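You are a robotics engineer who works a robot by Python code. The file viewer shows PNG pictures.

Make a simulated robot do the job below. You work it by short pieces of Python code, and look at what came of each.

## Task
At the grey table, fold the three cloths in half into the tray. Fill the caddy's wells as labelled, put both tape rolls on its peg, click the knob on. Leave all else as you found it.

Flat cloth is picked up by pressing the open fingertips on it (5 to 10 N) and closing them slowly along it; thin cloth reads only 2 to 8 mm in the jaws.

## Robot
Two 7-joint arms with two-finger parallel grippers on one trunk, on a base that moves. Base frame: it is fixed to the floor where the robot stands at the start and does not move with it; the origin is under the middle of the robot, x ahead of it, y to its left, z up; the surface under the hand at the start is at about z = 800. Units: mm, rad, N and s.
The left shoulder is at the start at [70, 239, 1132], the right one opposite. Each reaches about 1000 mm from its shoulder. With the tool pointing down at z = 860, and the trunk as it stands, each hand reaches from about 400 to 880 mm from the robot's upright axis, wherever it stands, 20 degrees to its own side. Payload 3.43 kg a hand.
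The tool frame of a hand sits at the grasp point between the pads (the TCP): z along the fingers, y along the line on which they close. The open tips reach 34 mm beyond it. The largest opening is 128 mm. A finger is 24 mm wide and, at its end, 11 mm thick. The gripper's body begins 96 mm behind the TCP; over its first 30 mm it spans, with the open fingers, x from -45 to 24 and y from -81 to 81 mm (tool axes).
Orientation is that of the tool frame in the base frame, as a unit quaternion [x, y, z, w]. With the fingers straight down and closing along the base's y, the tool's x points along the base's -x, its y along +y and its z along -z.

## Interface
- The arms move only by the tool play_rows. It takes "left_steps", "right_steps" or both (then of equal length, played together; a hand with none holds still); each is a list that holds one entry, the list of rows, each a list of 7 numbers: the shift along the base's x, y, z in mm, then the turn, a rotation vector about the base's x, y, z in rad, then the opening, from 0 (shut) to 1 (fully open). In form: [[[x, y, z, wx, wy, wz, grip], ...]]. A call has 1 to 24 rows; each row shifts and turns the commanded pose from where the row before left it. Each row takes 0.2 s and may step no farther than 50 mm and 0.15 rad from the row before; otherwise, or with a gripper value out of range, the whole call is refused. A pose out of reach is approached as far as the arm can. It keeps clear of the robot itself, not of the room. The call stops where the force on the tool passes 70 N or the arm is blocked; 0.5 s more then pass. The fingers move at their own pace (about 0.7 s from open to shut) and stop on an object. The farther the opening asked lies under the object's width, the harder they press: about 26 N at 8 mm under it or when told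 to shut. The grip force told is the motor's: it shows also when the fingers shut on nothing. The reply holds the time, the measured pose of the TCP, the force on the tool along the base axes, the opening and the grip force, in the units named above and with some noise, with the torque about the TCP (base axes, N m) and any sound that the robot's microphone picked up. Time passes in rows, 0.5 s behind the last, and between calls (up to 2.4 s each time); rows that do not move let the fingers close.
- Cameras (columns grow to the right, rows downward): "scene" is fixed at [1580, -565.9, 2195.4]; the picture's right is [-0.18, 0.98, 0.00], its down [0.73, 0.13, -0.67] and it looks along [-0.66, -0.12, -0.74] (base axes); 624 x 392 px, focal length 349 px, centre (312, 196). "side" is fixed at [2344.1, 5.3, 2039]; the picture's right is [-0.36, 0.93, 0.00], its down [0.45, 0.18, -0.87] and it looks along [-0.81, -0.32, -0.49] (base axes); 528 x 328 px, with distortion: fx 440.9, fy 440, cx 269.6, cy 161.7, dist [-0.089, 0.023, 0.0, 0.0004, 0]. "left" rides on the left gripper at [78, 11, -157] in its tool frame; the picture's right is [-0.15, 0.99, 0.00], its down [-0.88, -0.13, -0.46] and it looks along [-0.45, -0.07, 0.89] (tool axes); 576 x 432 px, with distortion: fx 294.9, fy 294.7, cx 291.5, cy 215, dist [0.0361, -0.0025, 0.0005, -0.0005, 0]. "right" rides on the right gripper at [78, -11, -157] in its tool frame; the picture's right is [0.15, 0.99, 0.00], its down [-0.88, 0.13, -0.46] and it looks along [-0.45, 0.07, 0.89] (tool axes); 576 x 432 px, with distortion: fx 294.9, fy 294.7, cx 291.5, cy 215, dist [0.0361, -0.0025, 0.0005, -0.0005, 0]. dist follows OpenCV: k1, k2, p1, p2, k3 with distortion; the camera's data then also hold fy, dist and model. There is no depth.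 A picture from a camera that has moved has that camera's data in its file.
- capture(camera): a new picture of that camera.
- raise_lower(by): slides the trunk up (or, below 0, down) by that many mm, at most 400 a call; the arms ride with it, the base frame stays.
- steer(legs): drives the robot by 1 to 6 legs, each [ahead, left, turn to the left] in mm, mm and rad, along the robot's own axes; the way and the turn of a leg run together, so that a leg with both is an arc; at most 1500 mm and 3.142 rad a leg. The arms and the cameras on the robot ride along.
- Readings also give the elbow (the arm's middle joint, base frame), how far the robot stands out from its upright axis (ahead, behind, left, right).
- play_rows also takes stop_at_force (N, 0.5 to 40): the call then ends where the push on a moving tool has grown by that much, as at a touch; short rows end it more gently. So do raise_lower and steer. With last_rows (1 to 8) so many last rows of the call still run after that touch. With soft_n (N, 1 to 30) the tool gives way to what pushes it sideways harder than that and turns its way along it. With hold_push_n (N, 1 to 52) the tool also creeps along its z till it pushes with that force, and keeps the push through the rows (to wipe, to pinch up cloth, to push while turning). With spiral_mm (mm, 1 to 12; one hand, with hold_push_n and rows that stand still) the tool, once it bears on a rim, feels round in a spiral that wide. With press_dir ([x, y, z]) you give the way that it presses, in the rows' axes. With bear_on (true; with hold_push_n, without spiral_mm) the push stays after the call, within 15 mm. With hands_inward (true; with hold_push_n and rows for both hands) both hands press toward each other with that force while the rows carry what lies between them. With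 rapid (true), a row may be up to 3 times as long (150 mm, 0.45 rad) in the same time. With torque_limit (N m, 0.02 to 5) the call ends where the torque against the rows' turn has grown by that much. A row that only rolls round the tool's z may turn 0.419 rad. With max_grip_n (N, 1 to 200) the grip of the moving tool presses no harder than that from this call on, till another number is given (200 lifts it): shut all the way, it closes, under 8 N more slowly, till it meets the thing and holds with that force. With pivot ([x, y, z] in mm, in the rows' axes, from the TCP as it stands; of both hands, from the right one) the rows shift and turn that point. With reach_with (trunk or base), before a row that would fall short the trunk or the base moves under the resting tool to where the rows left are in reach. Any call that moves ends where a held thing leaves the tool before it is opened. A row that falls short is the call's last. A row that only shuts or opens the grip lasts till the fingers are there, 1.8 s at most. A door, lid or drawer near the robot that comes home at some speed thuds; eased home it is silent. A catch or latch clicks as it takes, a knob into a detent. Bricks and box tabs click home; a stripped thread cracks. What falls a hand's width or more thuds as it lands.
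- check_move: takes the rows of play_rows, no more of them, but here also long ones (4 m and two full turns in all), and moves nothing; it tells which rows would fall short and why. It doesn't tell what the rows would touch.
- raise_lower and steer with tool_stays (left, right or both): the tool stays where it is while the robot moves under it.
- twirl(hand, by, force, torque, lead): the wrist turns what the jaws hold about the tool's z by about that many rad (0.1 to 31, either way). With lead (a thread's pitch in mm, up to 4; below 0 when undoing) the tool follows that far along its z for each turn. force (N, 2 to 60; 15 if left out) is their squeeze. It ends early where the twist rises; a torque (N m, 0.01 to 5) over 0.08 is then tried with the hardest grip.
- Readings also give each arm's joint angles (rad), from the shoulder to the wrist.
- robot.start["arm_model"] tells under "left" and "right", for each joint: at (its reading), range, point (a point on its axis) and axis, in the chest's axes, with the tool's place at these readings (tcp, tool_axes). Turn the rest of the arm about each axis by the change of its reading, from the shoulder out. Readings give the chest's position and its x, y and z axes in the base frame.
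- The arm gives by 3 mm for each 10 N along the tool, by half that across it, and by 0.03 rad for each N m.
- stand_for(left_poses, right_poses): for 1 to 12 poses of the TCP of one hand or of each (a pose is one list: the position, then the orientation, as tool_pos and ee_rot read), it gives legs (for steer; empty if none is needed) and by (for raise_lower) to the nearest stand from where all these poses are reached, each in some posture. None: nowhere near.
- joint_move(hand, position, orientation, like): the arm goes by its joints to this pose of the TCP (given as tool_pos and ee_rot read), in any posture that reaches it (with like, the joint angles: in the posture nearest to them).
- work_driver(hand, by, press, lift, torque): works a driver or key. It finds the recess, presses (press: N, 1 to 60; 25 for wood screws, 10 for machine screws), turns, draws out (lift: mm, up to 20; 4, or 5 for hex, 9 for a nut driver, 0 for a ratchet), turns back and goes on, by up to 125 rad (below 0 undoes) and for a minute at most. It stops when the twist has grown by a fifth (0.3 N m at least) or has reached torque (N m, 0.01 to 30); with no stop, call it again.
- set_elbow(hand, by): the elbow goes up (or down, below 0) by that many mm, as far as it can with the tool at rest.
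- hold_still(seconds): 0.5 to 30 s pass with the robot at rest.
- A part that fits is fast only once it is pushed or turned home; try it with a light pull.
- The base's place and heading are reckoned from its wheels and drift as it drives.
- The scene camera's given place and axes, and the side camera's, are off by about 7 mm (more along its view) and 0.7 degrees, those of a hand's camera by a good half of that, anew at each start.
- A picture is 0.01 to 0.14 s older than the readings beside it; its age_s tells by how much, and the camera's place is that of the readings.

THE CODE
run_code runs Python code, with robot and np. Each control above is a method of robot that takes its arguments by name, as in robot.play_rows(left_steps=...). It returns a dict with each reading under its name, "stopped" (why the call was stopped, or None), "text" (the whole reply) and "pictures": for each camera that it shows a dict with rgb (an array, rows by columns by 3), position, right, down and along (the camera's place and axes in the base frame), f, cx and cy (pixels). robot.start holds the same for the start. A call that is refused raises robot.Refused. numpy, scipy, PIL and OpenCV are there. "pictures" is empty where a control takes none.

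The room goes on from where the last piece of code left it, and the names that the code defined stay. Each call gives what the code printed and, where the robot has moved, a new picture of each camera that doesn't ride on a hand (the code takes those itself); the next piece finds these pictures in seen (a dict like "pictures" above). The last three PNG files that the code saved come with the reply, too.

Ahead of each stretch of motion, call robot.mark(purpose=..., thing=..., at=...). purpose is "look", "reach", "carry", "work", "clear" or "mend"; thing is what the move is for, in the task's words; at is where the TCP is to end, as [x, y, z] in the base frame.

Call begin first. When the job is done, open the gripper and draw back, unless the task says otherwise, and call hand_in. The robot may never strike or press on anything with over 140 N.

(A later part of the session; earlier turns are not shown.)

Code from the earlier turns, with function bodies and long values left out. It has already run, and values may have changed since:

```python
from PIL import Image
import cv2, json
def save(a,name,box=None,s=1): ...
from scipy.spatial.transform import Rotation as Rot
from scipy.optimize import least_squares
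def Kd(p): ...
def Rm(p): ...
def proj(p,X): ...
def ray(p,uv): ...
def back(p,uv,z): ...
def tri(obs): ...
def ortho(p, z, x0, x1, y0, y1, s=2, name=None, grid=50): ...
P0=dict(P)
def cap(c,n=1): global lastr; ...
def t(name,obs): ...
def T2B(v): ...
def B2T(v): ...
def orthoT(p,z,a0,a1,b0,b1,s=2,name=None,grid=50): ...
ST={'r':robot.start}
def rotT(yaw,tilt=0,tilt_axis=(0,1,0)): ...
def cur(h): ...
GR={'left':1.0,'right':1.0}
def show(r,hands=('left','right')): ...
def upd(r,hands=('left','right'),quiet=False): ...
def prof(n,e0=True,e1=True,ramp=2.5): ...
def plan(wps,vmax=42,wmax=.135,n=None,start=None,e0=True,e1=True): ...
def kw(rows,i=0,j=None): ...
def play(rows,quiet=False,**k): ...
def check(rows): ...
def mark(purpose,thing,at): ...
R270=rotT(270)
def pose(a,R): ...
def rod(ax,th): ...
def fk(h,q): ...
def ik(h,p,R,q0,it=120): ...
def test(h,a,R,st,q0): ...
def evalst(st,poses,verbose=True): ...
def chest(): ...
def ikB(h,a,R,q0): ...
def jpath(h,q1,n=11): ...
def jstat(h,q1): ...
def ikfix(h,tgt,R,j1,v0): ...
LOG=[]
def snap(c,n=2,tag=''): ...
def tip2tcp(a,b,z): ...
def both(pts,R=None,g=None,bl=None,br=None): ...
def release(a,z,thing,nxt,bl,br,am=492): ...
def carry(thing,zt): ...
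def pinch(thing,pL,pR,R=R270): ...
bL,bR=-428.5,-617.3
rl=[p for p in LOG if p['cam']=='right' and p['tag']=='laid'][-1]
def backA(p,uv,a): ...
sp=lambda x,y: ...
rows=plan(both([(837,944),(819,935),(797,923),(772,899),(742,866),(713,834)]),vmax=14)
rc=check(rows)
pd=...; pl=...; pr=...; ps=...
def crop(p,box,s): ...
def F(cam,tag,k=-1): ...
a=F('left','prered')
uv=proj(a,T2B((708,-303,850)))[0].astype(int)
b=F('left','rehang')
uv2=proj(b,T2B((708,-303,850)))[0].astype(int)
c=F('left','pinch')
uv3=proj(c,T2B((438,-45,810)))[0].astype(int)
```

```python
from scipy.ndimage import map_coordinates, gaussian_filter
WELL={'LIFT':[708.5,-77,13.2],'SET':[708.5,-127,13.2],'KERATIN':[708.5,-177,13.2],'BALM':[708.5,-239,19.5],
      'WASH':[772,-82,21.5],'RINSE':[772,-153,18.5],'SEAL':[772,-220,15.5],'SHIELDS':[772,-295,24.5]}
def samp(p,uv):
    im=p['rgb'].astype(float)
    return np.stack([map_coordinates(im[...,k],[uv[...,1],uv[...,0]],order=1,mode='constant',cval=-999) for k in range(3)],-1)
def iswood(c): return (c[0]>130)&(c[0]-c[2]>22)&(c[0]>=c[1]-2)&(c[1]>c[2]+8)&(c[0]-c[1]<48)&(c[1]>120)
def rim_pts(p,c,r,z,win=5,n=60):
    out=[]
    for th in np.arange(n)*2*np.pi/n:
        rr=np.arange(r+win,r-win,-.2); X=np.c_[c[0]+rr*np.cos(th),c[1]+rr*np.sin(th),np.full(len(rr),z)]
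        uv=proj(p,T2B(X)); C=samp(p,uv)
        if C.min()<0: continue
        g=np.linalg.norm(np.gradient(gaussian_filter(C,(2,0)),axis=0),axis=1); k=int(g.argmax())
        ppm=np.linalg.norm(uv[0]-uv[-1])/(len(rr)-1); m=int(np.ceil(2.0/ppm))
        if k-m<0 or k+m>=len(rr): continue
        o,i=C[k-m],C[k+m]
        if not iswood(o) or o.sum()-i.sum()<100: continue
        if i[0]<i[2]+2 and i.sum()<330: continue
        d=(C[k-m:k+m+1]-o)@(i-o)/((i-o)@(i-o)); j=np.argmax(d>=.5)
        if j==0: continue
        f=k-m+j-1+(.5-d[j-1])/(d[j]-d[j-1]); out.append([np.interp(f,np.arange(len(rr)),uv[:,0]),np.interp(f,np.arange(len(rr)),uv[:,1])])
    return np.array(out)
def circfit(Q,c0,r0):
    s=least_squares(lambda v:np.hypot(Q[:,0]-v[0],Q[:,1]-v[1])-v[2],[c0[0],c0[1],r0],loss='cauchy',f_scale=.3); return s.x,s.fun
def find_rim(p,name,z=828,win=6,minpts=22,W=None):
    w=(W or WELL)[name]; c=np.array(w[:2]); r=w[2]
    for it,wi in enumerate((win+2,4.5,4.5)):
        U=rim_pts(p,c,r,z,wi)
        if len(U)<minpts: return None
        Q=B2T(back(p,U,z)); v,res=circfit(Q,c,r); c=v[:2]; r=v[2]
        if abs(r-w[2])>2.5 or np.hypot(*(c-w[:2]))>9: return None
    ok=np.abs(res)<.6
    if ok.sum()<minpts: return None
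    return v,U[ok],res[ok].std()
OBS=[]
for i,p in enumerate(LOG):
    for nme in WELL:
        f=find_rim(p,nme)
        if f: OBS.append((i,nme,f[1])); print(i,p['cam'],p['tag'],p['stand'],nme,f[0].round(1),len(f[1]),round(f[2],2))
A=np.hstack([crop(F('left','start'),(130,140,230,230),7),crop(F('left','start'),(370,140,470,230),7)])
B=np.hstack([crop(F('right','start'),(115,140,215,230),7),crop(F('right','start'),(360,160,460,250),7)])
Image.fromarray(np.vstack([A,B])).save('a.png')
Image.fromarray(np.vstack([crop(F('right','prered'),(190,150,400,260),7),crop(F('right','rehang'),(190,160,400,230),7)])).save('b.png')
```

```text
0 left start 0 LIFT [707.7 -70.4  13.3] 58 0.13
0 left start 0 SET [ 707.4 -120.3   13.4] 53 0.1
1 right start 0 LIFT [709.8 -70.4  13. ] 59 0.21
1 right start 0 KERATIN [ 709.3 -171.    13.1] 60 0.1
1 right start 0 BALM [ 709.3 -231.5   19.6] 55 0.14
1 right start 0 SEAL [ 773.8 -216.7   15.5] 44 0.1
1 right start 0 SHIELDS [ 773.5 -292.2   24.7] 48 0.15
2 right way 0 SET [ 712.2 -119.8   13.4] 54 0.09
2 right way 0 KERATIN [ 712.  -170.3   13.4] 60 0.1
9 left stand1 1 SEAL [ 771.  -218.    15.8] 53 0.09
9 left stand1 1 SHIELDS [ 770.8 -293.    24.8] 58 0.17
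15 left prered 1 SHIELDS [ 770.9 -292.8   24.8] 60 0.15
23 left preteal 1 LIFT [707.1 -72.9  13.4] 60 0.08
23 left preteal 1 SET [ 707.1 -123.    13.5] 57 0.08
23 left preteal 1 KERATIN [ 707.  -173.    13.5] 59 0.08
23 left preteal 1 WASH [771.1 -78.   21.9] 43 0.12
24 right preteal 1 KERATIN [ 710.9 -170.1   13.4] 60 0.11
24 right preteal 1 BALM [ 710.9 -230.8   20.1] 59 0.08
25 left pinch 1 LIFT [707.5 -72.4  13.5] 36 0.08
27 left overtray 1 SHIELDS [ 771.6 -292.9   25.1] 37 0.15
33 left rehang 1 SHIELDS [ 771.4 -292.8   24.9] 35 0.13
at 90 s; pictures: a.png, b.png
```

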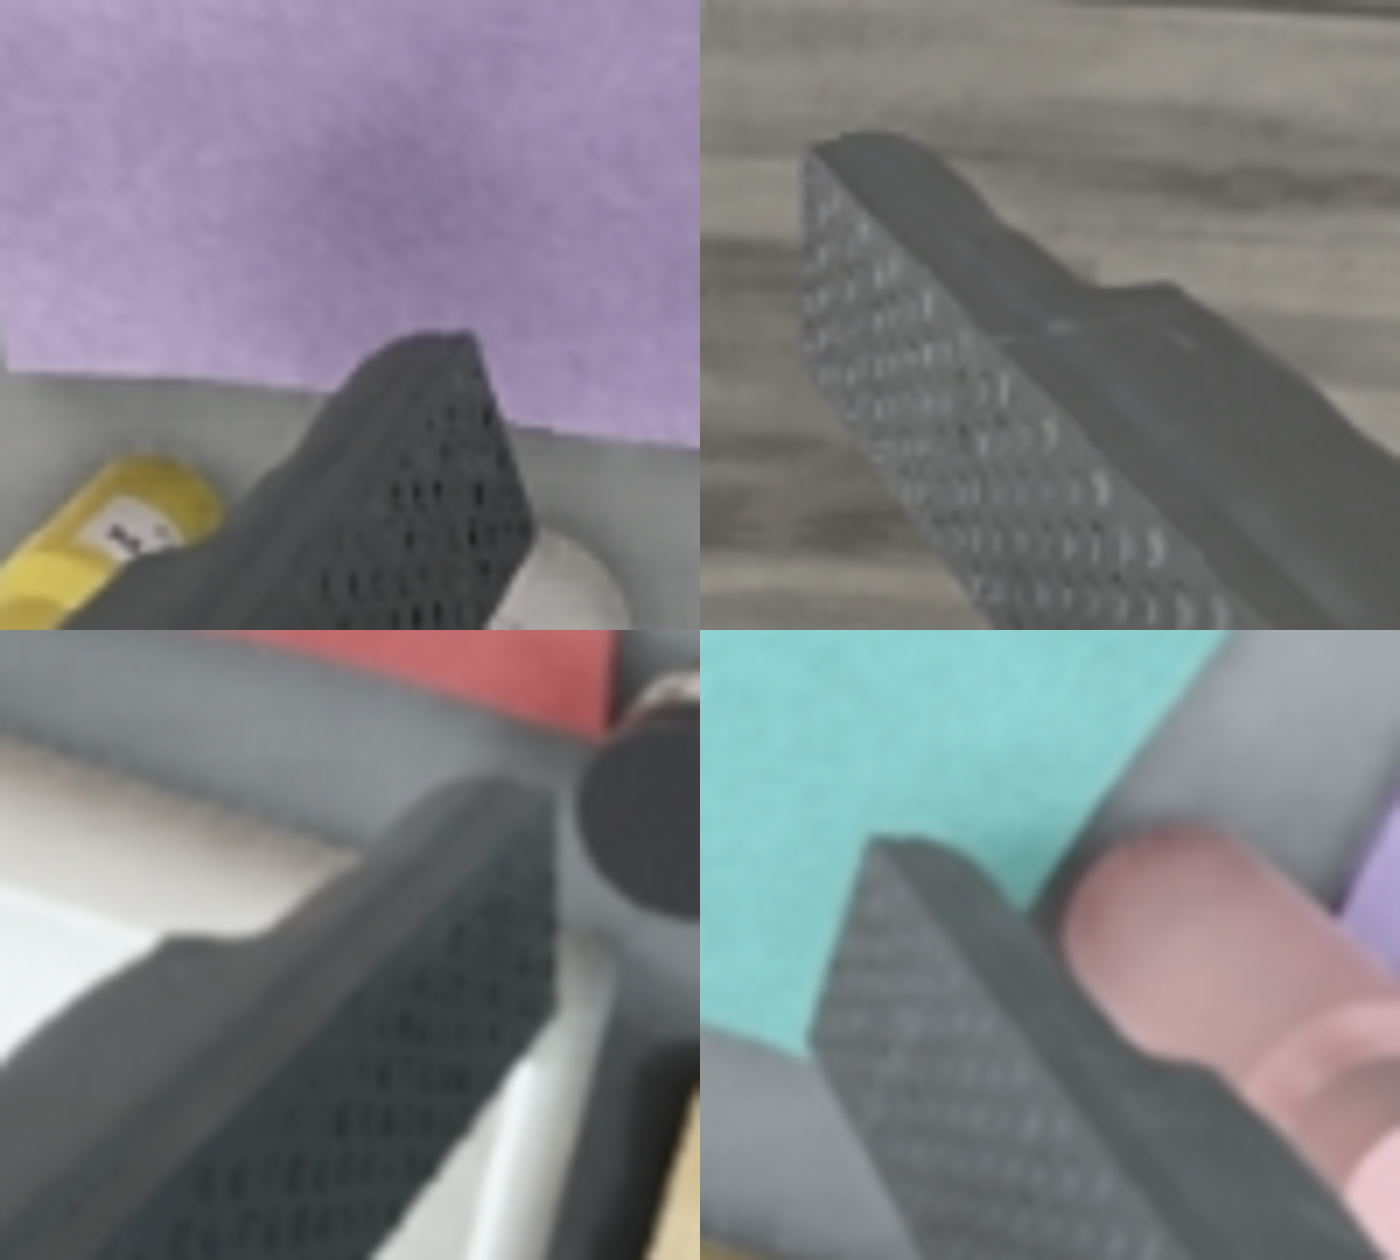

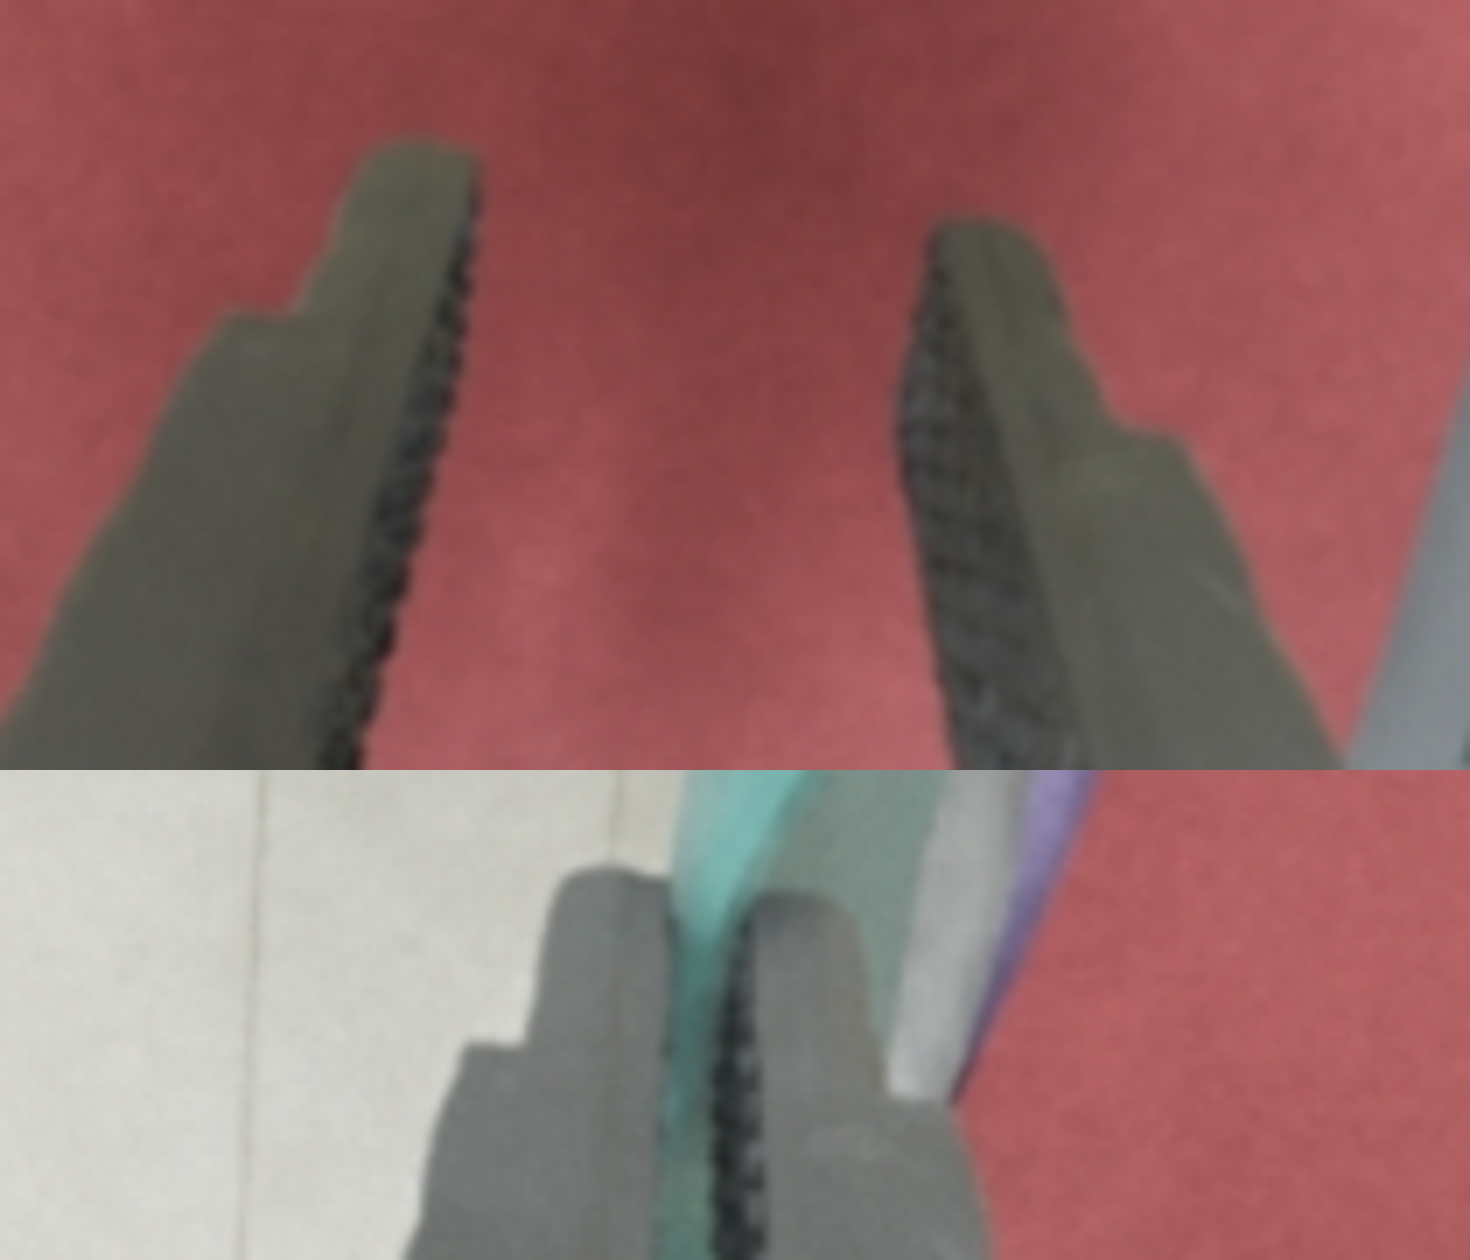

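```python
def px(o,X,Y,s=7): return (o[0]+X/s-.5,o[1]+Y/s-.5)
FO=[ # cam, gap, side(-1 = picture left), kind, uv
('left',127.9,-1,'f',px((130,140),472,331)),('left',127.9,-1,'r',px((130,140),538,535)),('left',127.9,1,'f',px((370,140),105,146)),('left',127.9,1,'r',px((370,140),101,360)),
('left',127.9,-1,'s',px((130,140),140,562)),('left',127.9,1,'s',px((370,140),470,283)),
('right',127.9,-1,'f',px((115,140),556,160)),('right',127.9,-1,'r',px((115,140),557,382)),('right',127.9,1,'f',px((360,160),170,205)),('right',127.9,1,'r',px((360,160),107,410)),
('right',127.9,-1,'s',px((115,140),168,304)),('right',127.9,1,'s',px((360,160),505,436)),
('left',43.4,-1,'f',px((190,150),467,204)),('left',43.4,-1,'r',px((190,150),516,410)),('left',43.4,1,'f',px((190,150),921,147)),('left',43.4,-1,'s',px((190,150),228,423)),('left',43.4,1,'s',px((190,150),1173,291)),
('right',42.9,-1,'f',px((190,150),480,153)),('right',42.9,1,'f',px((190,150),933,220)),('right',42.9,1,'r',px((190,150),896,420)),('right',42.9,-1,'s',px((190,150),228,313)),('right',42.9,1,'s',px((190,150),1181,437)),
('left',4.4,-1,'s',px((190,160),462,316)),('left',4.4,1,'s',px((190,160),920,258)),('left',4.4,-1,'f',px((190,160),661,107)),
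('right',6.0,-1,'s',px((190,160),466,273)),('right',6.0,1,'s',px((190,160),952,333))]
MNT={}
for c in('left','right'):
    ts=[];Rs=[]
    for p in LOG:
        if p['cam']==c and p['tag'] not in('stand1','start'):
            Rt_=Rot.from_quat(p['tool_rot']).as_matrix(); ts.append(Rt_.T@(p['position']-p['tool_pos'])); Rs.append(Rm(p)@Rt_)
    MNT[c]=(np.mean(ts,0),Rot.from_matrix(np.array(Rs)).mean().as_matrix()); print(c,MNT[c][0].round(2))
def corr(p,m,extra=None):
    """m: 3 shifts (mm) and 3 turns (mrad) of the camera, in its own axes"""
    q=dict(p); R=Rm(p); pos=p['position']+R.T@m[:3]; R=Rot.from_rotvec(m[3:6]/1000).as_matrix().T@R
    if extra is not None:
        pos=pos+extra[:3]; R=R@Rot.from_rotvec(extra[3:]/1000).as_matrix().T
    q['position']=pos; q['right'],q['down'],q['along']=R; return q
def toolcam(c):
    q={k:P0[c][k] for k in('f','fy','cx','cy','dist')}; q['position']=MNT[c][0]; q['right'],q['down'],q['along']=MNT[c][1]; return q
NM=list(WELL)
def bundle(OBS,verbose=True):
    views=sorted({o[0] for o in OBS}); nv=len(views)
    x0=np.r_[np.zeros(12),[11,0,34,12,17,5],np.array([WELL[n] for n in NM]).ravel(),828,np.zeros(3),np.zeros(6*nv)]
    def res(x):
        M={'left':x[:6],'right':x[6:12]}; w,dy,zt,xs,ys,zs=x[12:18]; W=x[18:42].reshape(8,3); zc=x[42]; so=x[43:46]; E=x[46:].reshape(nv,6)
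        r=[x[:3]/2.3,x[3:6]/4.2,x[6:9]/2.3,x[9:12]/4.2,[(zt-34)/.7,dy/1],E[:,:3].ravel()/.25,E[:,3:].ravel()/.8,(W-x0[18:42].reshape(8,3)).ravel()/20,so/10]
        tc={c:corr(toolcam(c),M[c]) for c in M}
        for c,g,sd,k,uv in FO:
            X={'f':(w,sd*(g/2+dy),zt),'r':(-w,sd*(g/2+dy),zt),'s':(xs,sd*(g/2+ys),zs)}[k]
            r.append((proj(tc[c],X)[0]-uv)/.5)
        cams={v:corr(LOG[v],M[LOG[v]['cam']],E[j]) for j,v in enumerate(views)}
        for v,n,U in OBS:
            Q=B2T(back(cams[v],U,zc))[:,:2]
            if LOG[v]['stand']==0:
                d=Q-[740,-180]; Q=Q+so[:2]+so[2]/1000*np.c_[-d[:,1],d[:,0]]
            k=NM.index(n); r.append((np.hypot(*(Q-W[k,:2]).T)-W[k,2])/.45)
        return np.concatenate([np.ravel(a) for a in r])
    s=least_squares(res,x0,loss='soft_l1',f_scale=2); x=s.x
    sd=np.sqrt(np.diag(np.linalg.inv(s.jac.T@s.jac)))
    if verbose:
        print('cost',round(s.cost,1),'n',len(s.fun)); print('left',x[:6].round(2),sd[:6].round(2)); print('right',x[6:12].round(2),sd[6:12].round(2))
        print('finger',x[12:18].round(2),'zc',x[42].round(2),sd[42].round(2),'stand0 off',x[43:46].round(2))
        for k,n in enumerate(NM): print(n,x[18+3*k:21+3*k].round(2),sd[18+3*k:21+3*k].round(2))
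        print('view shifts max',np.abs(x[46:].reshape(nv,6)).max(0).round(2))
        n0=14+6*nv+24+3; print('finger res px',(s.fun[n0:n0+2*len(FO)]*.5).round(1))
    return {'left':x[:6],'right':x[6:12]},{n:list(x[18+3*k:21+3*k]) for k,n in enumerate(NM)},x[42],x[43:46]
CAL,W1,ZC,SO=bundle(OBS)
```

```text
left [  78.61   12.15 -156.64]
right [  78.41  -10.59 -156.17]
cost 113.6 n 1263
left [-0.46  1.46 -2.36 -1.93  1.49  0.32] [0.25 0.41 0.8  1.36 1.13 0.77]
right [ 1.08 -0.84 -0.39 -4.96  0.72  0.11] [0.25 0.44 0.8  1.54 1.15 1.05]
finger [11.4   0.92 34.01 11.58 16.18 -9.86] zc 831.78 0.96 stand0 off [-2.04 -2.57  2.21]
LIFT [706.49 -72.34  13.24] [0.34 0.48 0.04]
SET [ 706.35 -122.28   13.33] [0.33 0.47 0.04]
KERATIN [ 706.17 -172.3    13.24] [0.32 0.44 0.03]
BALM [ 706.1  -232.5    19.66] [0.32 0.41 0.05]
WASH [770.21 -77.48  21.84] [0.45 0.52 0.09]
RINSE [ 772.  -153.    18.5] [20. 20. 20.]
SEAL [ 770.57 -217.59   15.65] [0.34 0.43 0.05]
SHIELDS [ 770.32 -292.59   24.76] [0.34 0.4  0.04]
view shifts max [0.16 0.26 0.12 1.05 0.94 0.68]
finger res px [ 0.3  0.3 -0.  -0.3 -0.2  0.4  0.5  0.9 -0.5 -0.7 -0.1  0.4 -0.  -0.1
  0.  -0.4 -0.2  0.2 -0.3 -0.3  0.9 -0.1  0.3  0.3  0.3  0.2 -0.4  0.
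  0.5 -0.8 -0.4 -0.6 -0.4  0.1  0.   0.   0.5 -0.4 -0.4  0.6 -0.5 -0.3
 -0.3  0.3  0.2  0.1  0.2 -0.4  0.4  0.1 -0.2  0.  -0.3  0.8]
at 90 s; pictures: none, as the robot has not moved
```

```python
for n in W1:
    if n!='RINSE': WELL[n]=W1[n]
WELL['RINSE']=[770.4,-149,19]
def cc(p):
    q=corr(p,CAL[p['cam']])
    if p['stand']==0:
        Rz=Rot.from_rotvec([0,0,SO[2]/1000]).as_matrix(); o=T2B((740,-180,0))
        q['position']=Rz@(q['position']-o)+o+T2B((SO[0],SO[1],0))
        for k in('right','down','along'): q[k]=Rz@q[k]
    return q
for i in (0,1,2):
    f=find_rim(cc(LOG[i]),'RINSE',ZC); print(i,None if not f else f[0].round(1))
def circ(c,r,z,n=72):
    th=np.arange(n)*2*np.pi/n; return T2B(np.c_[c[0]+r*np.cos(th),c[1]+r*np.sin(th),np.full(n,z)])
def overlay(p,items,center,half=45,s=6):
    uv=proj(p,T2B(center))[0]; x0,y0=int(uv[0]-half),int(uv[1]-half)
    im=crop(p,(x0,y0,x0+2*half,y0+2*half),s).copy()
    for X,col in items:
        for u in (proj(p,X)-[x0,y0]+.5)*s: cv2.circle(im,(int(round(u[0]*8)),int(round(u[1]*8))),9,col,-1,cv2.LINE_AA,3)
    return im
def disc_edges(p,c,r,z,win=4,n=48,ths=None):
    out=[];st=[]
    for th in (np.arange(n)*2*np.pi/n if ths is None else ths):
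        rr=np.arange(r+win,r-win,-.15); uv=proj(p,T2B(np.c_[c[0]+rr*np.cos(th),c[1]+rr*np.sin(th),np.full(len(rr),z)])); C=samp(p,uv)
        if C.min()<0: continue
        g=np.linalg.norm(np.gradient(gaussian_filter(C,(3,0)),axis=0),axis=1); k=int(g.argmax())
        if k<3 or k>len(rr)-4: continue
        out.append(uv[k]); st.append(g[k])
    return np.array(out),np.array(st)
def fit_disc(p,c,r,z,win=4,fixr=None):
    c=np.array(c,float)
    for wi in (win,3,2):
        U,st=disc_edges(p,c,r,z,wi)
        if len(U)<15: return None
        Q=B2T(back(p,U,z))
        if fixr: 
            s=least_squares(lambda v:np.hypot(Q[:,0]-v[0],Q[:,1]-v[1])-fixr,c,loss='cauchy',f_scale=.3); v=np.r_[s.x,fixr]; res=s.fun
        else: v,res=circfit(Q,c,r)
        c=v[:2]; r=v[2]
    return v,(np.abs(res)<.5).sum()/48
# rough top centres picked in the pictures: (view, uv)
pick={'white':[(4,(661-576,192)),(7,(125/1.4,47/1.4)),(8,((992-806.4)/1.4,226/1.4))],
'purple':[(0,(513/2,537/2)),(3,(47,158)),(7,(151/1.4,186/1.4)),(8,((979-806.4)/1.4,340/1.4))],
'blue':[(3,(63,244)),(7,(159/1.4,282/1.4))],
'yellow':[(4,(663-576,128)),(8,((998-806.4)/1.4,156/1.4))],
'orange':[(7,(8/1.4,95/1.4)),(8,((861-806.4)/1.4,240/1.4))],
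'pink':[(0,(44/2,358/2)),(1,(931/2,478/2)),(4,(757-576,67)),(8,((1106-806.4)/1.4,87/1.4))],
'black':[(1,(426/2,333/2)),(26,((868-806.4)/1.4,112/1.4))],
'tape2':[(7,(57/1.4,224/1.4)),(8,((865-806.4)/1.4,306/1.4))]}
rad={'white':22.5,'purple':10.5,'blue':13,'yellow':8.5,'orange':8.5,'pink':15,'black':17.5,'tape2':23}
OBJ={}
for n,ob in pick.items():
    X,e=tri([(cc(LOG[i]),uv) for i,uv in ob]); X=B2T(X)
    for it in range(2):
        obs=[];rs=[]
        for i,uv in ob:
            p=cc(LOG[i]); c0=B2T(back(p,uv,X[2]))[0]; f=fit_disc(p,c0[:2],rad[n],X[2],3)
            if f and f[1]>.5: obs.append((p,proj(p,T2B((*f[0][:2],X[2])))[0])); rs.append(round(f[0][2],1))
        if len(obs)>1: X,e=tri(obs); X=B2T(X)
    OBJ[n]=X; print(n,X.round(1),'r',rs,'res',np.abs(e).max())
```

```text
0 [ 769.3 -147.    18.7]
1 [ 770.4 -147.9   18.5]
2 [ 770.2 -146.6   18.7]
white [664.1  71.9 849. ] r [np.float64(24.0), np.float64(23.8), np.float64(24.0)] res 0.5
purple [661.5 154.8 890.4] r [np.float64(10.5), np.float64(10.5), np.float64(10.5), np.float64(10.7)] res 1.3
blue [679.5 223.  898.4] r [np.float64(12.8), np.float64(12.7)] res 0.0
yellow [644.5   6.9 867. ] r [np.float64(9.0), np.float64(9.0)] res 0.1
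orange [748.   89.2 862.7] r [np.float64(8.3), np.float64(9.1)] res 8.9
pink [561.7 -49.4 908.8] r [np.float64(14.9), np.float64(15.0), np.float64(14.8), np.float64(14.8)] res 0.8
black [ 603.9 -352.2  846.7] r [np.float64(18.7), np.float64(18.4)] res 0.9
tape2 [805.3 184.9 812.4] r [np.float64(22.9), np.float64(23.0)] res 0.5
at 90 s; pictures: none, as the robot has not moved
```

```python
WELL['RINSE']=[770.2,-147.4,18.7]
def bott(c,rb,hb,rc,zt,z0=802): return [(circ(c,rb,z0,40),(255,0,0)),(circ(c,rb,hb,40),(0,255,0)),(circ(c,rc,zt,40),(0,0,255))]
ims=[]
for n,i,rb,hb,rc in [('white',4,23.5,838,24),('white',7,23.5,838,24),('purple',3,14.5,862,10.5),('blue',3,17.5,870,12.8),('yellow',4,12,845,9),('pink',0,20.5,878,15),('black',26,18.5,835,18.5),('black',17,18.5,835,18.5)]:
    X=OBJ[n]; half=70 if (n,i) in(('pink',0),('black',26)) else 50
    im=overlay(cc(LOG[i]),bott(X[:2],rb,hb,rc,X[2]),(X[0],X[1],(X[2]+802)/2+8),half,7*50/half); ims.append(cv2.resize(im,(700,700)))
Image.fromarray(np.vstack([np.hstack(ims[:2]),np.hstack(ims[2:4])])).save('a.png')
Image.fromarray(np.vstack([np.hstack(ims[4:6]),np.hstack(ims[6:])])).save('b.png')
```

```text
at 90 s; pictures: a.png, b.png
```

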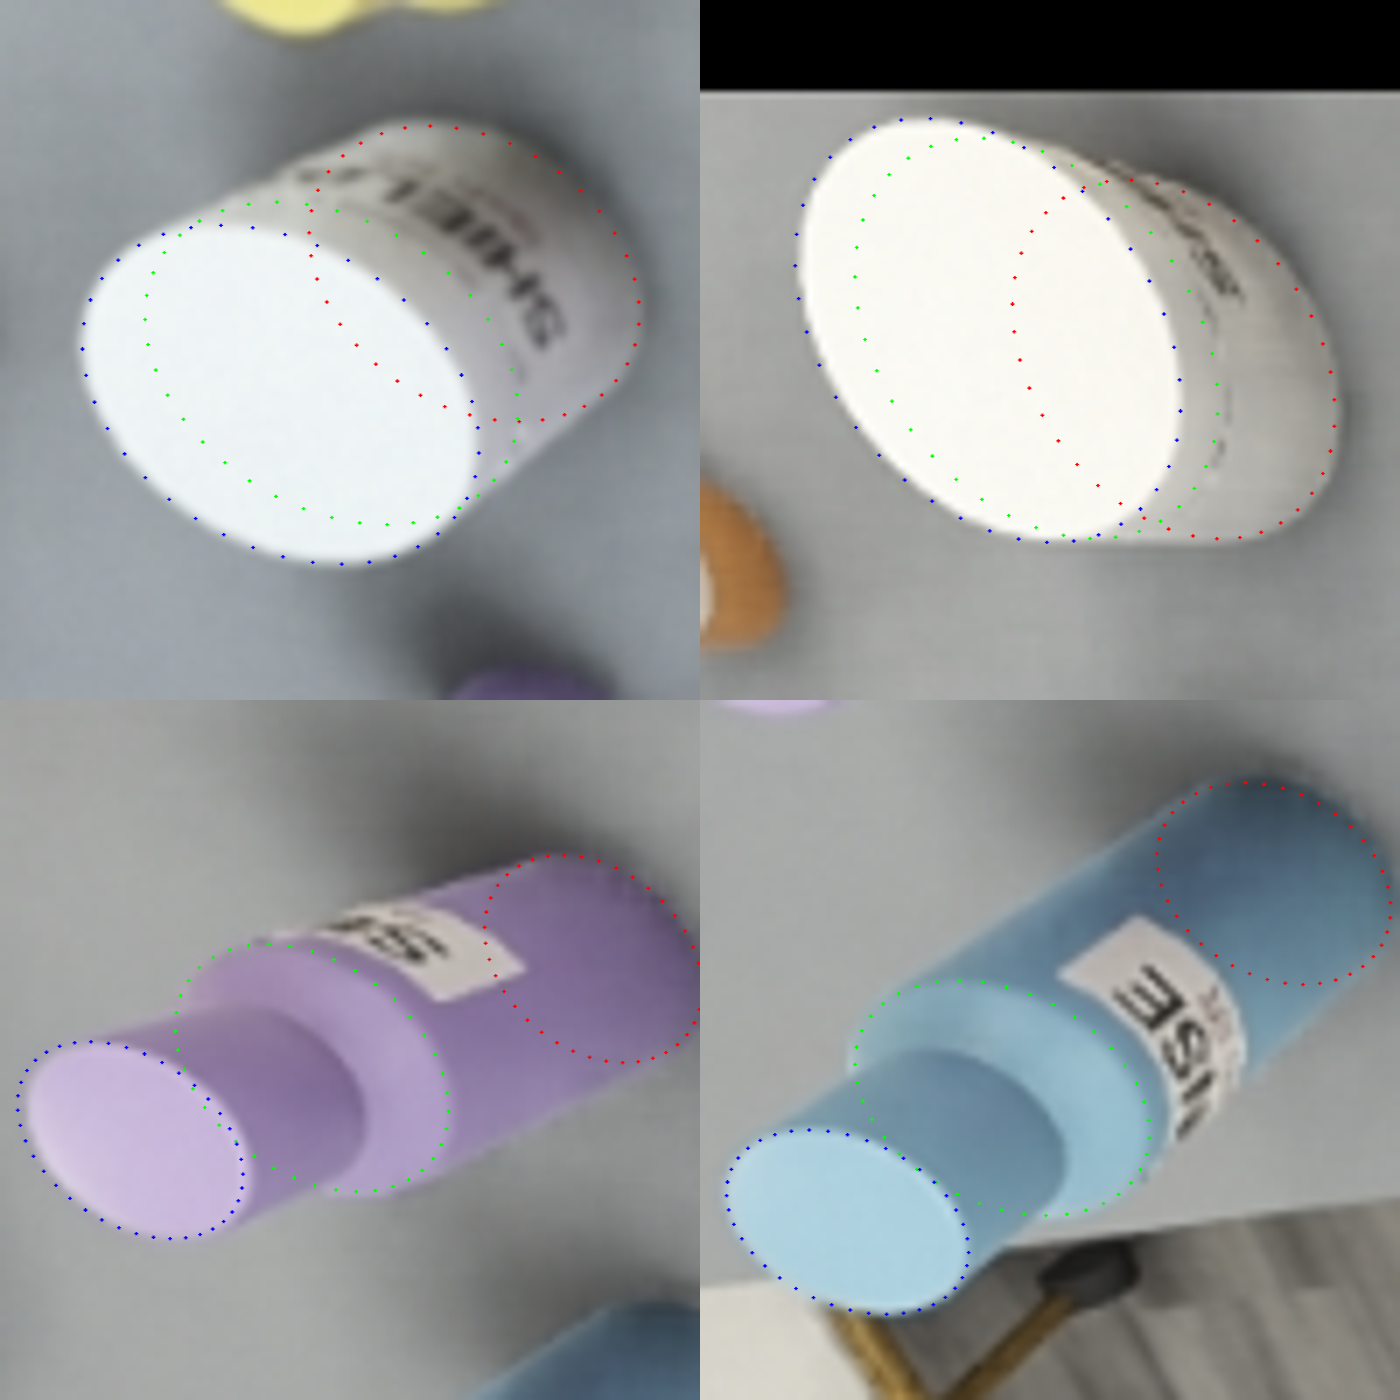

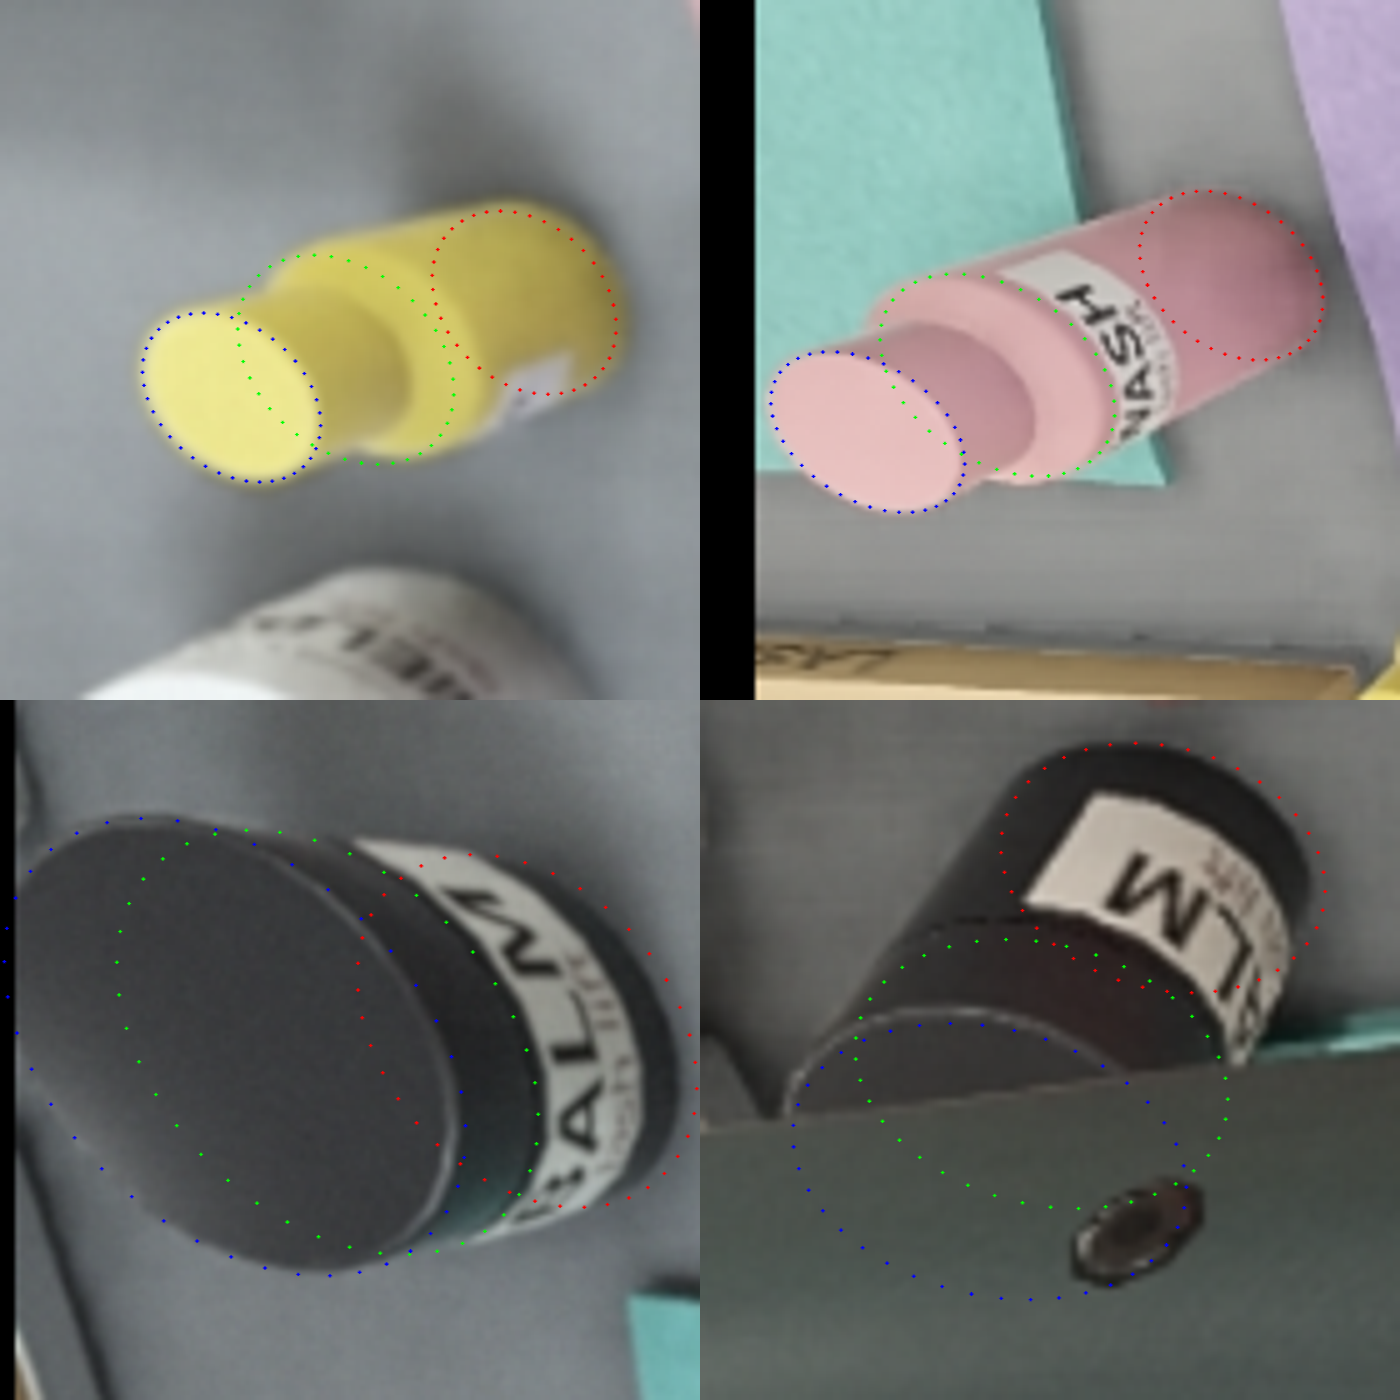

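```python
p15,p33=cc(LOG[15]),cc(LOG[33])
u15=proj(LOG[15],T2B((708,-303,850)))[0].astype(int)-35; u33=proj(LOG[33],T2B((708,-303,850)))[0].astype(int)-35
X,e=tri([(p15,px(u15,210,315)),(p33,px(u33,757-490,308))]); print('ball',B2T(X).round(1),e)
X,e=tri([(p15,px(u15,243,280)),(p33,px(u33,750-490,274))]); print('peg top',B2T(X).round(1),e)
for i in (15,24,26,17,35):
    p=cc(LOG[i])
    for z in (846,848):
        f=fit_disc(p,(604.5,-352.5),18.7,z,3); print(i,z,None if f is None else (f[0].round(1),round(f[1],2)))
ims=[]
for i,n in((15,'SHIELDS'),(24,'BALM'),(23,'LIFT')):
    w=WELL[n]; ims.append(overlay(cc(LOG[i]),[(circ(w,w[2],ZC,40),(255,0,0)),(circ(w,w[2],810,40),(0,255,0)),(circ(w,w[2],804,40),(0,0,255))],(w[0],w[1],825),35,7))
Image.fromarray(np.hstack(ims)).save('a.png')
ims=[]
for i in(15,33,24):
    c=(706.2,-296.5); ims.append(overlay(cc(LOG[i]),[(circ(c,11,ZC,30),(255,0,0)),(circ(c,11,862,30),(0,255,0)),(circ(c,3,875,12),(0,0,255))],(*c,852),35,7))
Image.fromarray(np.hstack(ims)).save('b.png')
```

```text
ball [ 706.3 -302.5  866.3] [array([0. , 0.3]), array([-0. , -0.4])]
peg top [ 706.2 -302.2  858.5] [array([0., 0.]), array([-0., -0.])]
15 846 (array([ 605. , -353. ,   18.6]), np.float64(0.73))
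15 848 (array([ 604. , -354.1,   18.4]), np.float64(0.73))
24 846 (array([ 605.3, -352.1,   18.5]), np.float64(0.81))
24 848 (array([ 604.5, -352.2,   18.4]), np.float64(0.81))
26 846 (array([ 604.6, -352.3,   18.5]), np.float64(0.65))
26 848 (array([ 603.2, -352.6,   18.2]), np.float64(0.65))
17 846 (array([ 604.2, -352.3,   19.9]), np.float64(0.44))
17 848 (array([ 602.6, -353.7,   20. ]), np.float64(0.52))
35 846 (array([ 603.5, -353.2,   17.4]), np.float64(0.42))
35 848 (array([ 603.8, -352. ,   20.1]), np.float64(0.38))
at 90 s; pictures: a.png, b.png
```

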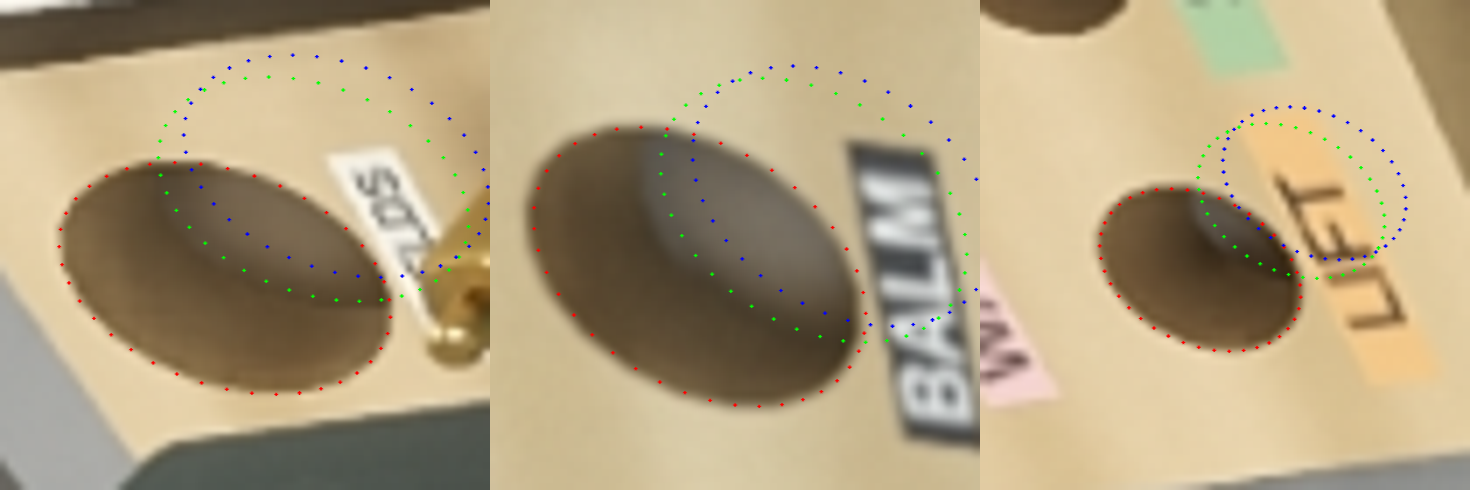

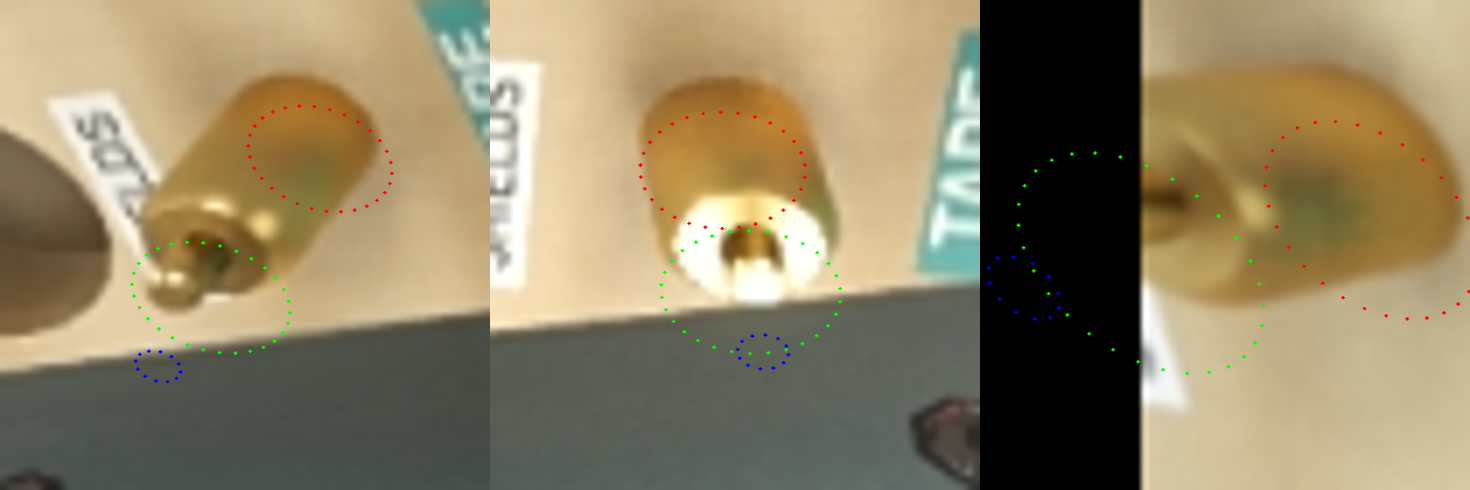

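```python
PEG=np.array([706.2,-302.4]); ZT=802.; ZF=812.
op=np.array([[0,0,0,0,0,0,20/128]]); GR['left']=GR['right']=20/128
w=both([(713-9,834+26),(713-20,834+66)],None,22)
w['left']+=[((630,-375,928),rotT(270,-5),52),((605,-352.5,900),R270,52),((605,-352.5,860),R270,52)]
w['right']+=[((625,-625,960),rotT(270,-10),70),((575,-635,985),rotT(270,-3),110),((545,-640,990),R270,128)]
rows=plan(w,vmax=26); rows={h:np.vstack([op,A]) for h,A in rows.items()}; rc=check(rows)
if 'every row' in rc['text']:
    mark('reach','BALM jar',(605,-352.5,860))
    play(rows)
    pl=snap('left',3,'g_black'); pr=snap('right',3,'park'); ps=cap('scene',6)
    q=cc(pl)
    im=overlay(q,bott((605,-352.5),19,835,19,846),(605,-352.5,830),70,5)
    Image.fromarray(np.hstack([im,cv2.resize(orthoT(cc(pr),825,620,900,-720,-340,2.2,grid=25),(950,700))])).save('a.png')
    save(ps['rgb'],'b.png',(280,205,380,280),10)
    print(fit_disc(q,(605,-352.5),18.7,846,3))
```

```text
13 rows: every row is in reach
t 93.2 stopped: None
  left T [ 604.7 -352.   859.6] yaw 270.0 z [ 0.003  0.    -1.   ] F [-0.2 -0.6  1. ] tq [ 0.1  -0.04  0.03] gap 52.5 gf 0.0 q [ 1.59  0.47 -1.69  1.99 -1.6   1.46  0.02] el [ 575.  -16. 1136.]
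  right T [ 544.4 -640.4  989.6] yaw 269.9 z [ 0.003 -0.003 -1.   ] F [-0.7  0.3  0.7] tq [-0.05 -0.13  0.02] gap 127.9 gf 0.1 q [ 1.87  0.85 -1.65  2.18  1.8  -1.57 -0.32] el [ 404. -949. 1219.]
  >> left joints allow a turn about the tool's z of: [2.967, -2.967]
  >> right joints allow a turn about the tool's z of: [3.316, -2.618]
(array([ 606.64752465, -352.74956929,   18.31512341]), np.float64(0.875))
at 93 s; pictures: scene, side, a.png, b.png
```

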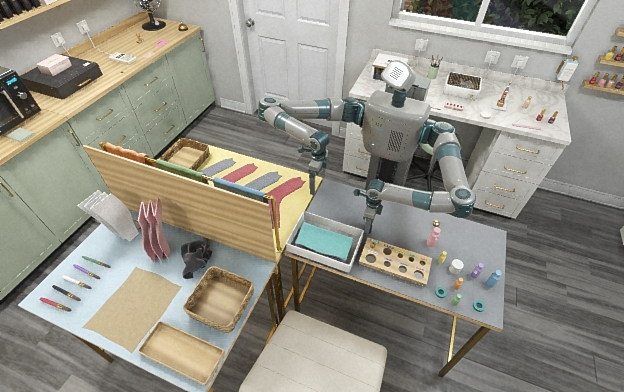

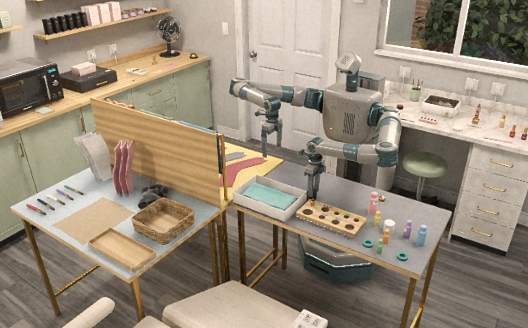

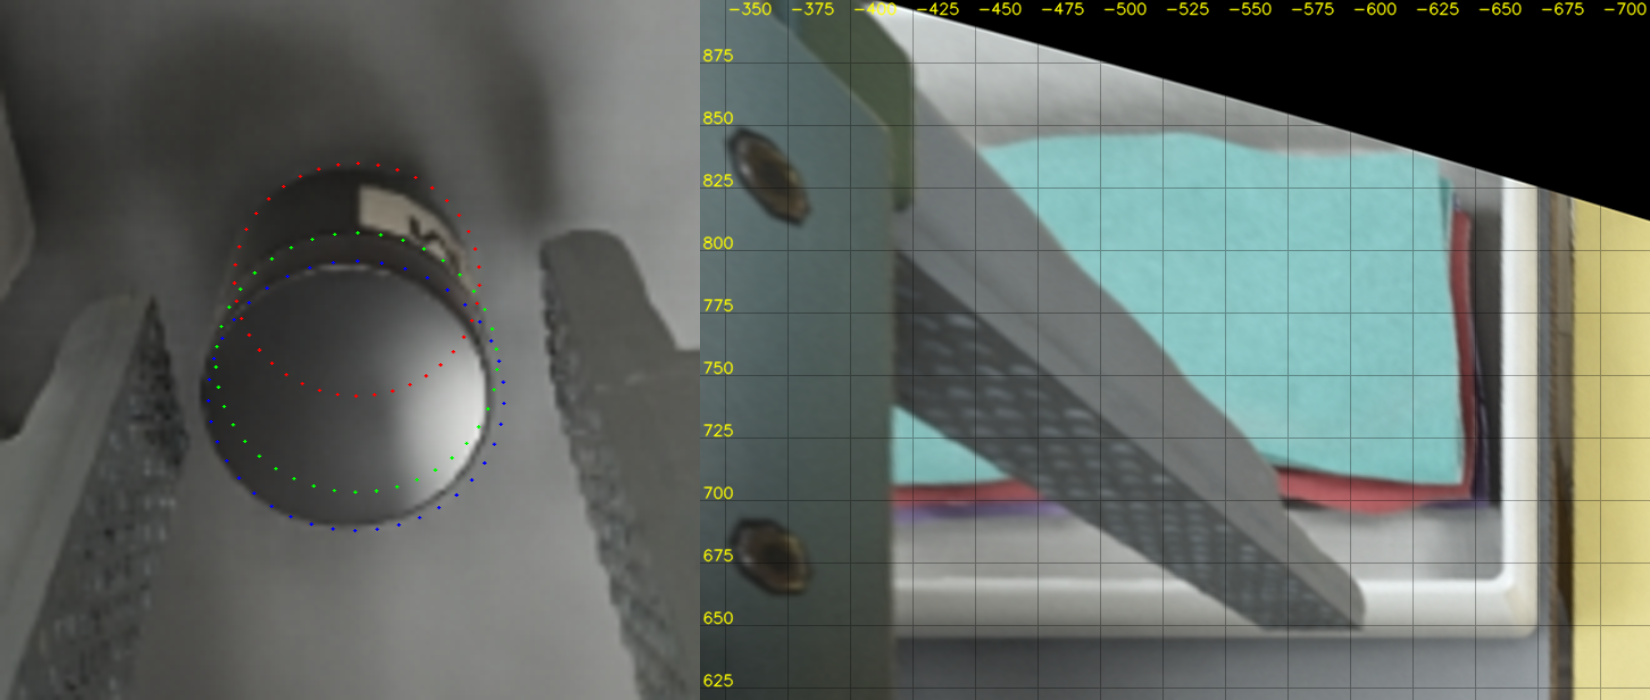

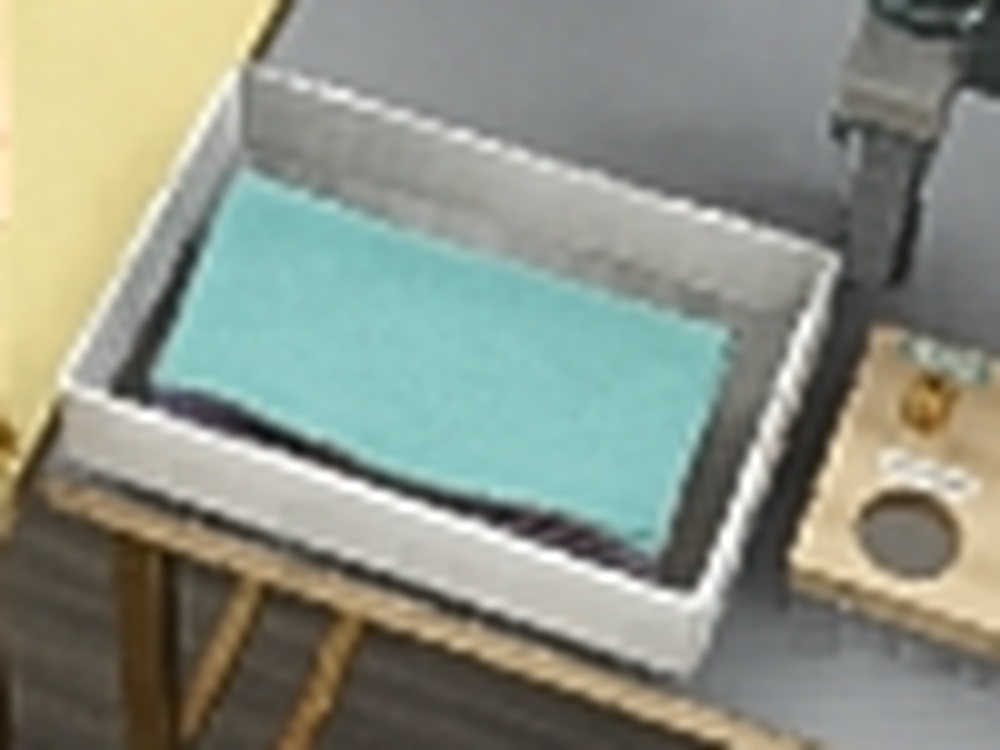

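```python
H='left'
def here(): return B2T(cur(H)[0])
def grip_rows(dxy,g_mid,g=0):
    d=T2B((dxy[0],dxy[1],0)); out=[]
    if np.hypot(*dxy)>.6: out.append([d[0],d[1],0,0,0,0,g_mid/128])
    out.append([0,0,0,0,0,0,g/128]); return np.array(out,float)
def pick_carry(thing,dxy,g_mid,wps,end,vmax=30,R=None):
    gr=grip_rows(dxy,g_mid); p,R0=cur(H); st={H:(p+gr[:,:3].sum(0),R0)}; GR[H]=0
    rows=plan({H:[(w,R or R270,0) for w in wps]},vmax=vmax,start=st)
    rc=robot.check_move(**kw({H:np.vstack([gr,rows[H]])})); print(len(rows[H]),rc['text']); assert 'every row' in rc['text']
    r=play({H:gr})
    ST['grasp']=here()
    mark('carry',thing,end)
    return play(rows)
w=WELL['BALM']
pick_carry('BALM jar',(1.7,0),44,[(606.4,-352,885),(640,-265,903),(w[0],w[1],903),(w[0],w[1],896)],(w[0],w[1],870))
pl=snap('left',3,'h_black'); q=cc(pl); t0=here()
zb=ZT+t0[2]-ST['grasp'][2]; zt=845+t0[2]-ST['grasp'][2]
print('bottom',zb,'top disc',fit_disc(q,t0[:2],18.5,zt,2.5))
im=overlay(q,[(circ(w,w[2],ZC,60),(255,0,0)),(circ(t0,18.8,zb,60),(0,255,0)),(circ(t0,18.8,zt,60),(0,0,255))],(t0[0],t0[1],zb+15),55,7)
Image.fromarray(np.hstack([im,overlay(q,[],(t0[0],t0[1],zb+15),55,7)])).save('a.png'); save(pl['rgb'],'b.png',None,1.6)
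for n in WELL:
    f=find_rim(q,n,ZC,4,14)
    if f: print(n,f[0].round(2),len(f[1]),(f[0][:2]-WELL[n][:2]).round(2))
```

```text
9 every row is in reach
t 94.5 stopped: None
  left T [ 607.  -352.1  859.6] yaw 269.9 z [-0.002  0.001 -1.   ] F [-0.4  0.3  0.7] tq [-0.08 -0.07  0.  ] gap 36.9 gf 25.8 q [ 1.59  0.47 -1.69  1.98 -1.6   1.46  0.02] el [ 575.  -17. 1136.]
  >> left joints allow a turn about the tool's z of: [2.967, -2.967]
t 96.8 stopped: None
  left T [ 706.  -232.1  895.8] yaw 269.9 z [-0.007  0.001 -1.   ] F [-0.1 -0.6  0. ] tq [ 0.13 -0.01  0.01] gap 36.9 gf 26.0 q [ 1.66  0.67 -1.67  1.76 -1.51  1.51 -0.41] el [ 539.   63. 1153.]
  >> left joints allow a turn about the tool's z of: [2.443, -3.316]
bottom 838.1999999999998 top disc (array([ 705.88734637, -232.64735903,   18.90037743]), np.float64(0.75))
SET [ 706.85 -122.56   13.46] 38 [ 0.49 -0.28]
KERATIN [ 706.83 -172.72   13.49] 44 [ 0.66 -0.42]
BALM [ 706.77 -232.02   20.37] 21 [0.67 0.48]
SEAL [ 770.67 -217.77   15.94] 46 [ 0.1  -0.18]
SHIELDS [ 770.6  -292.58   24.86] 59 [0.28 0.01]
at 97 s; pictures: scene, side, a.png, b.png
```

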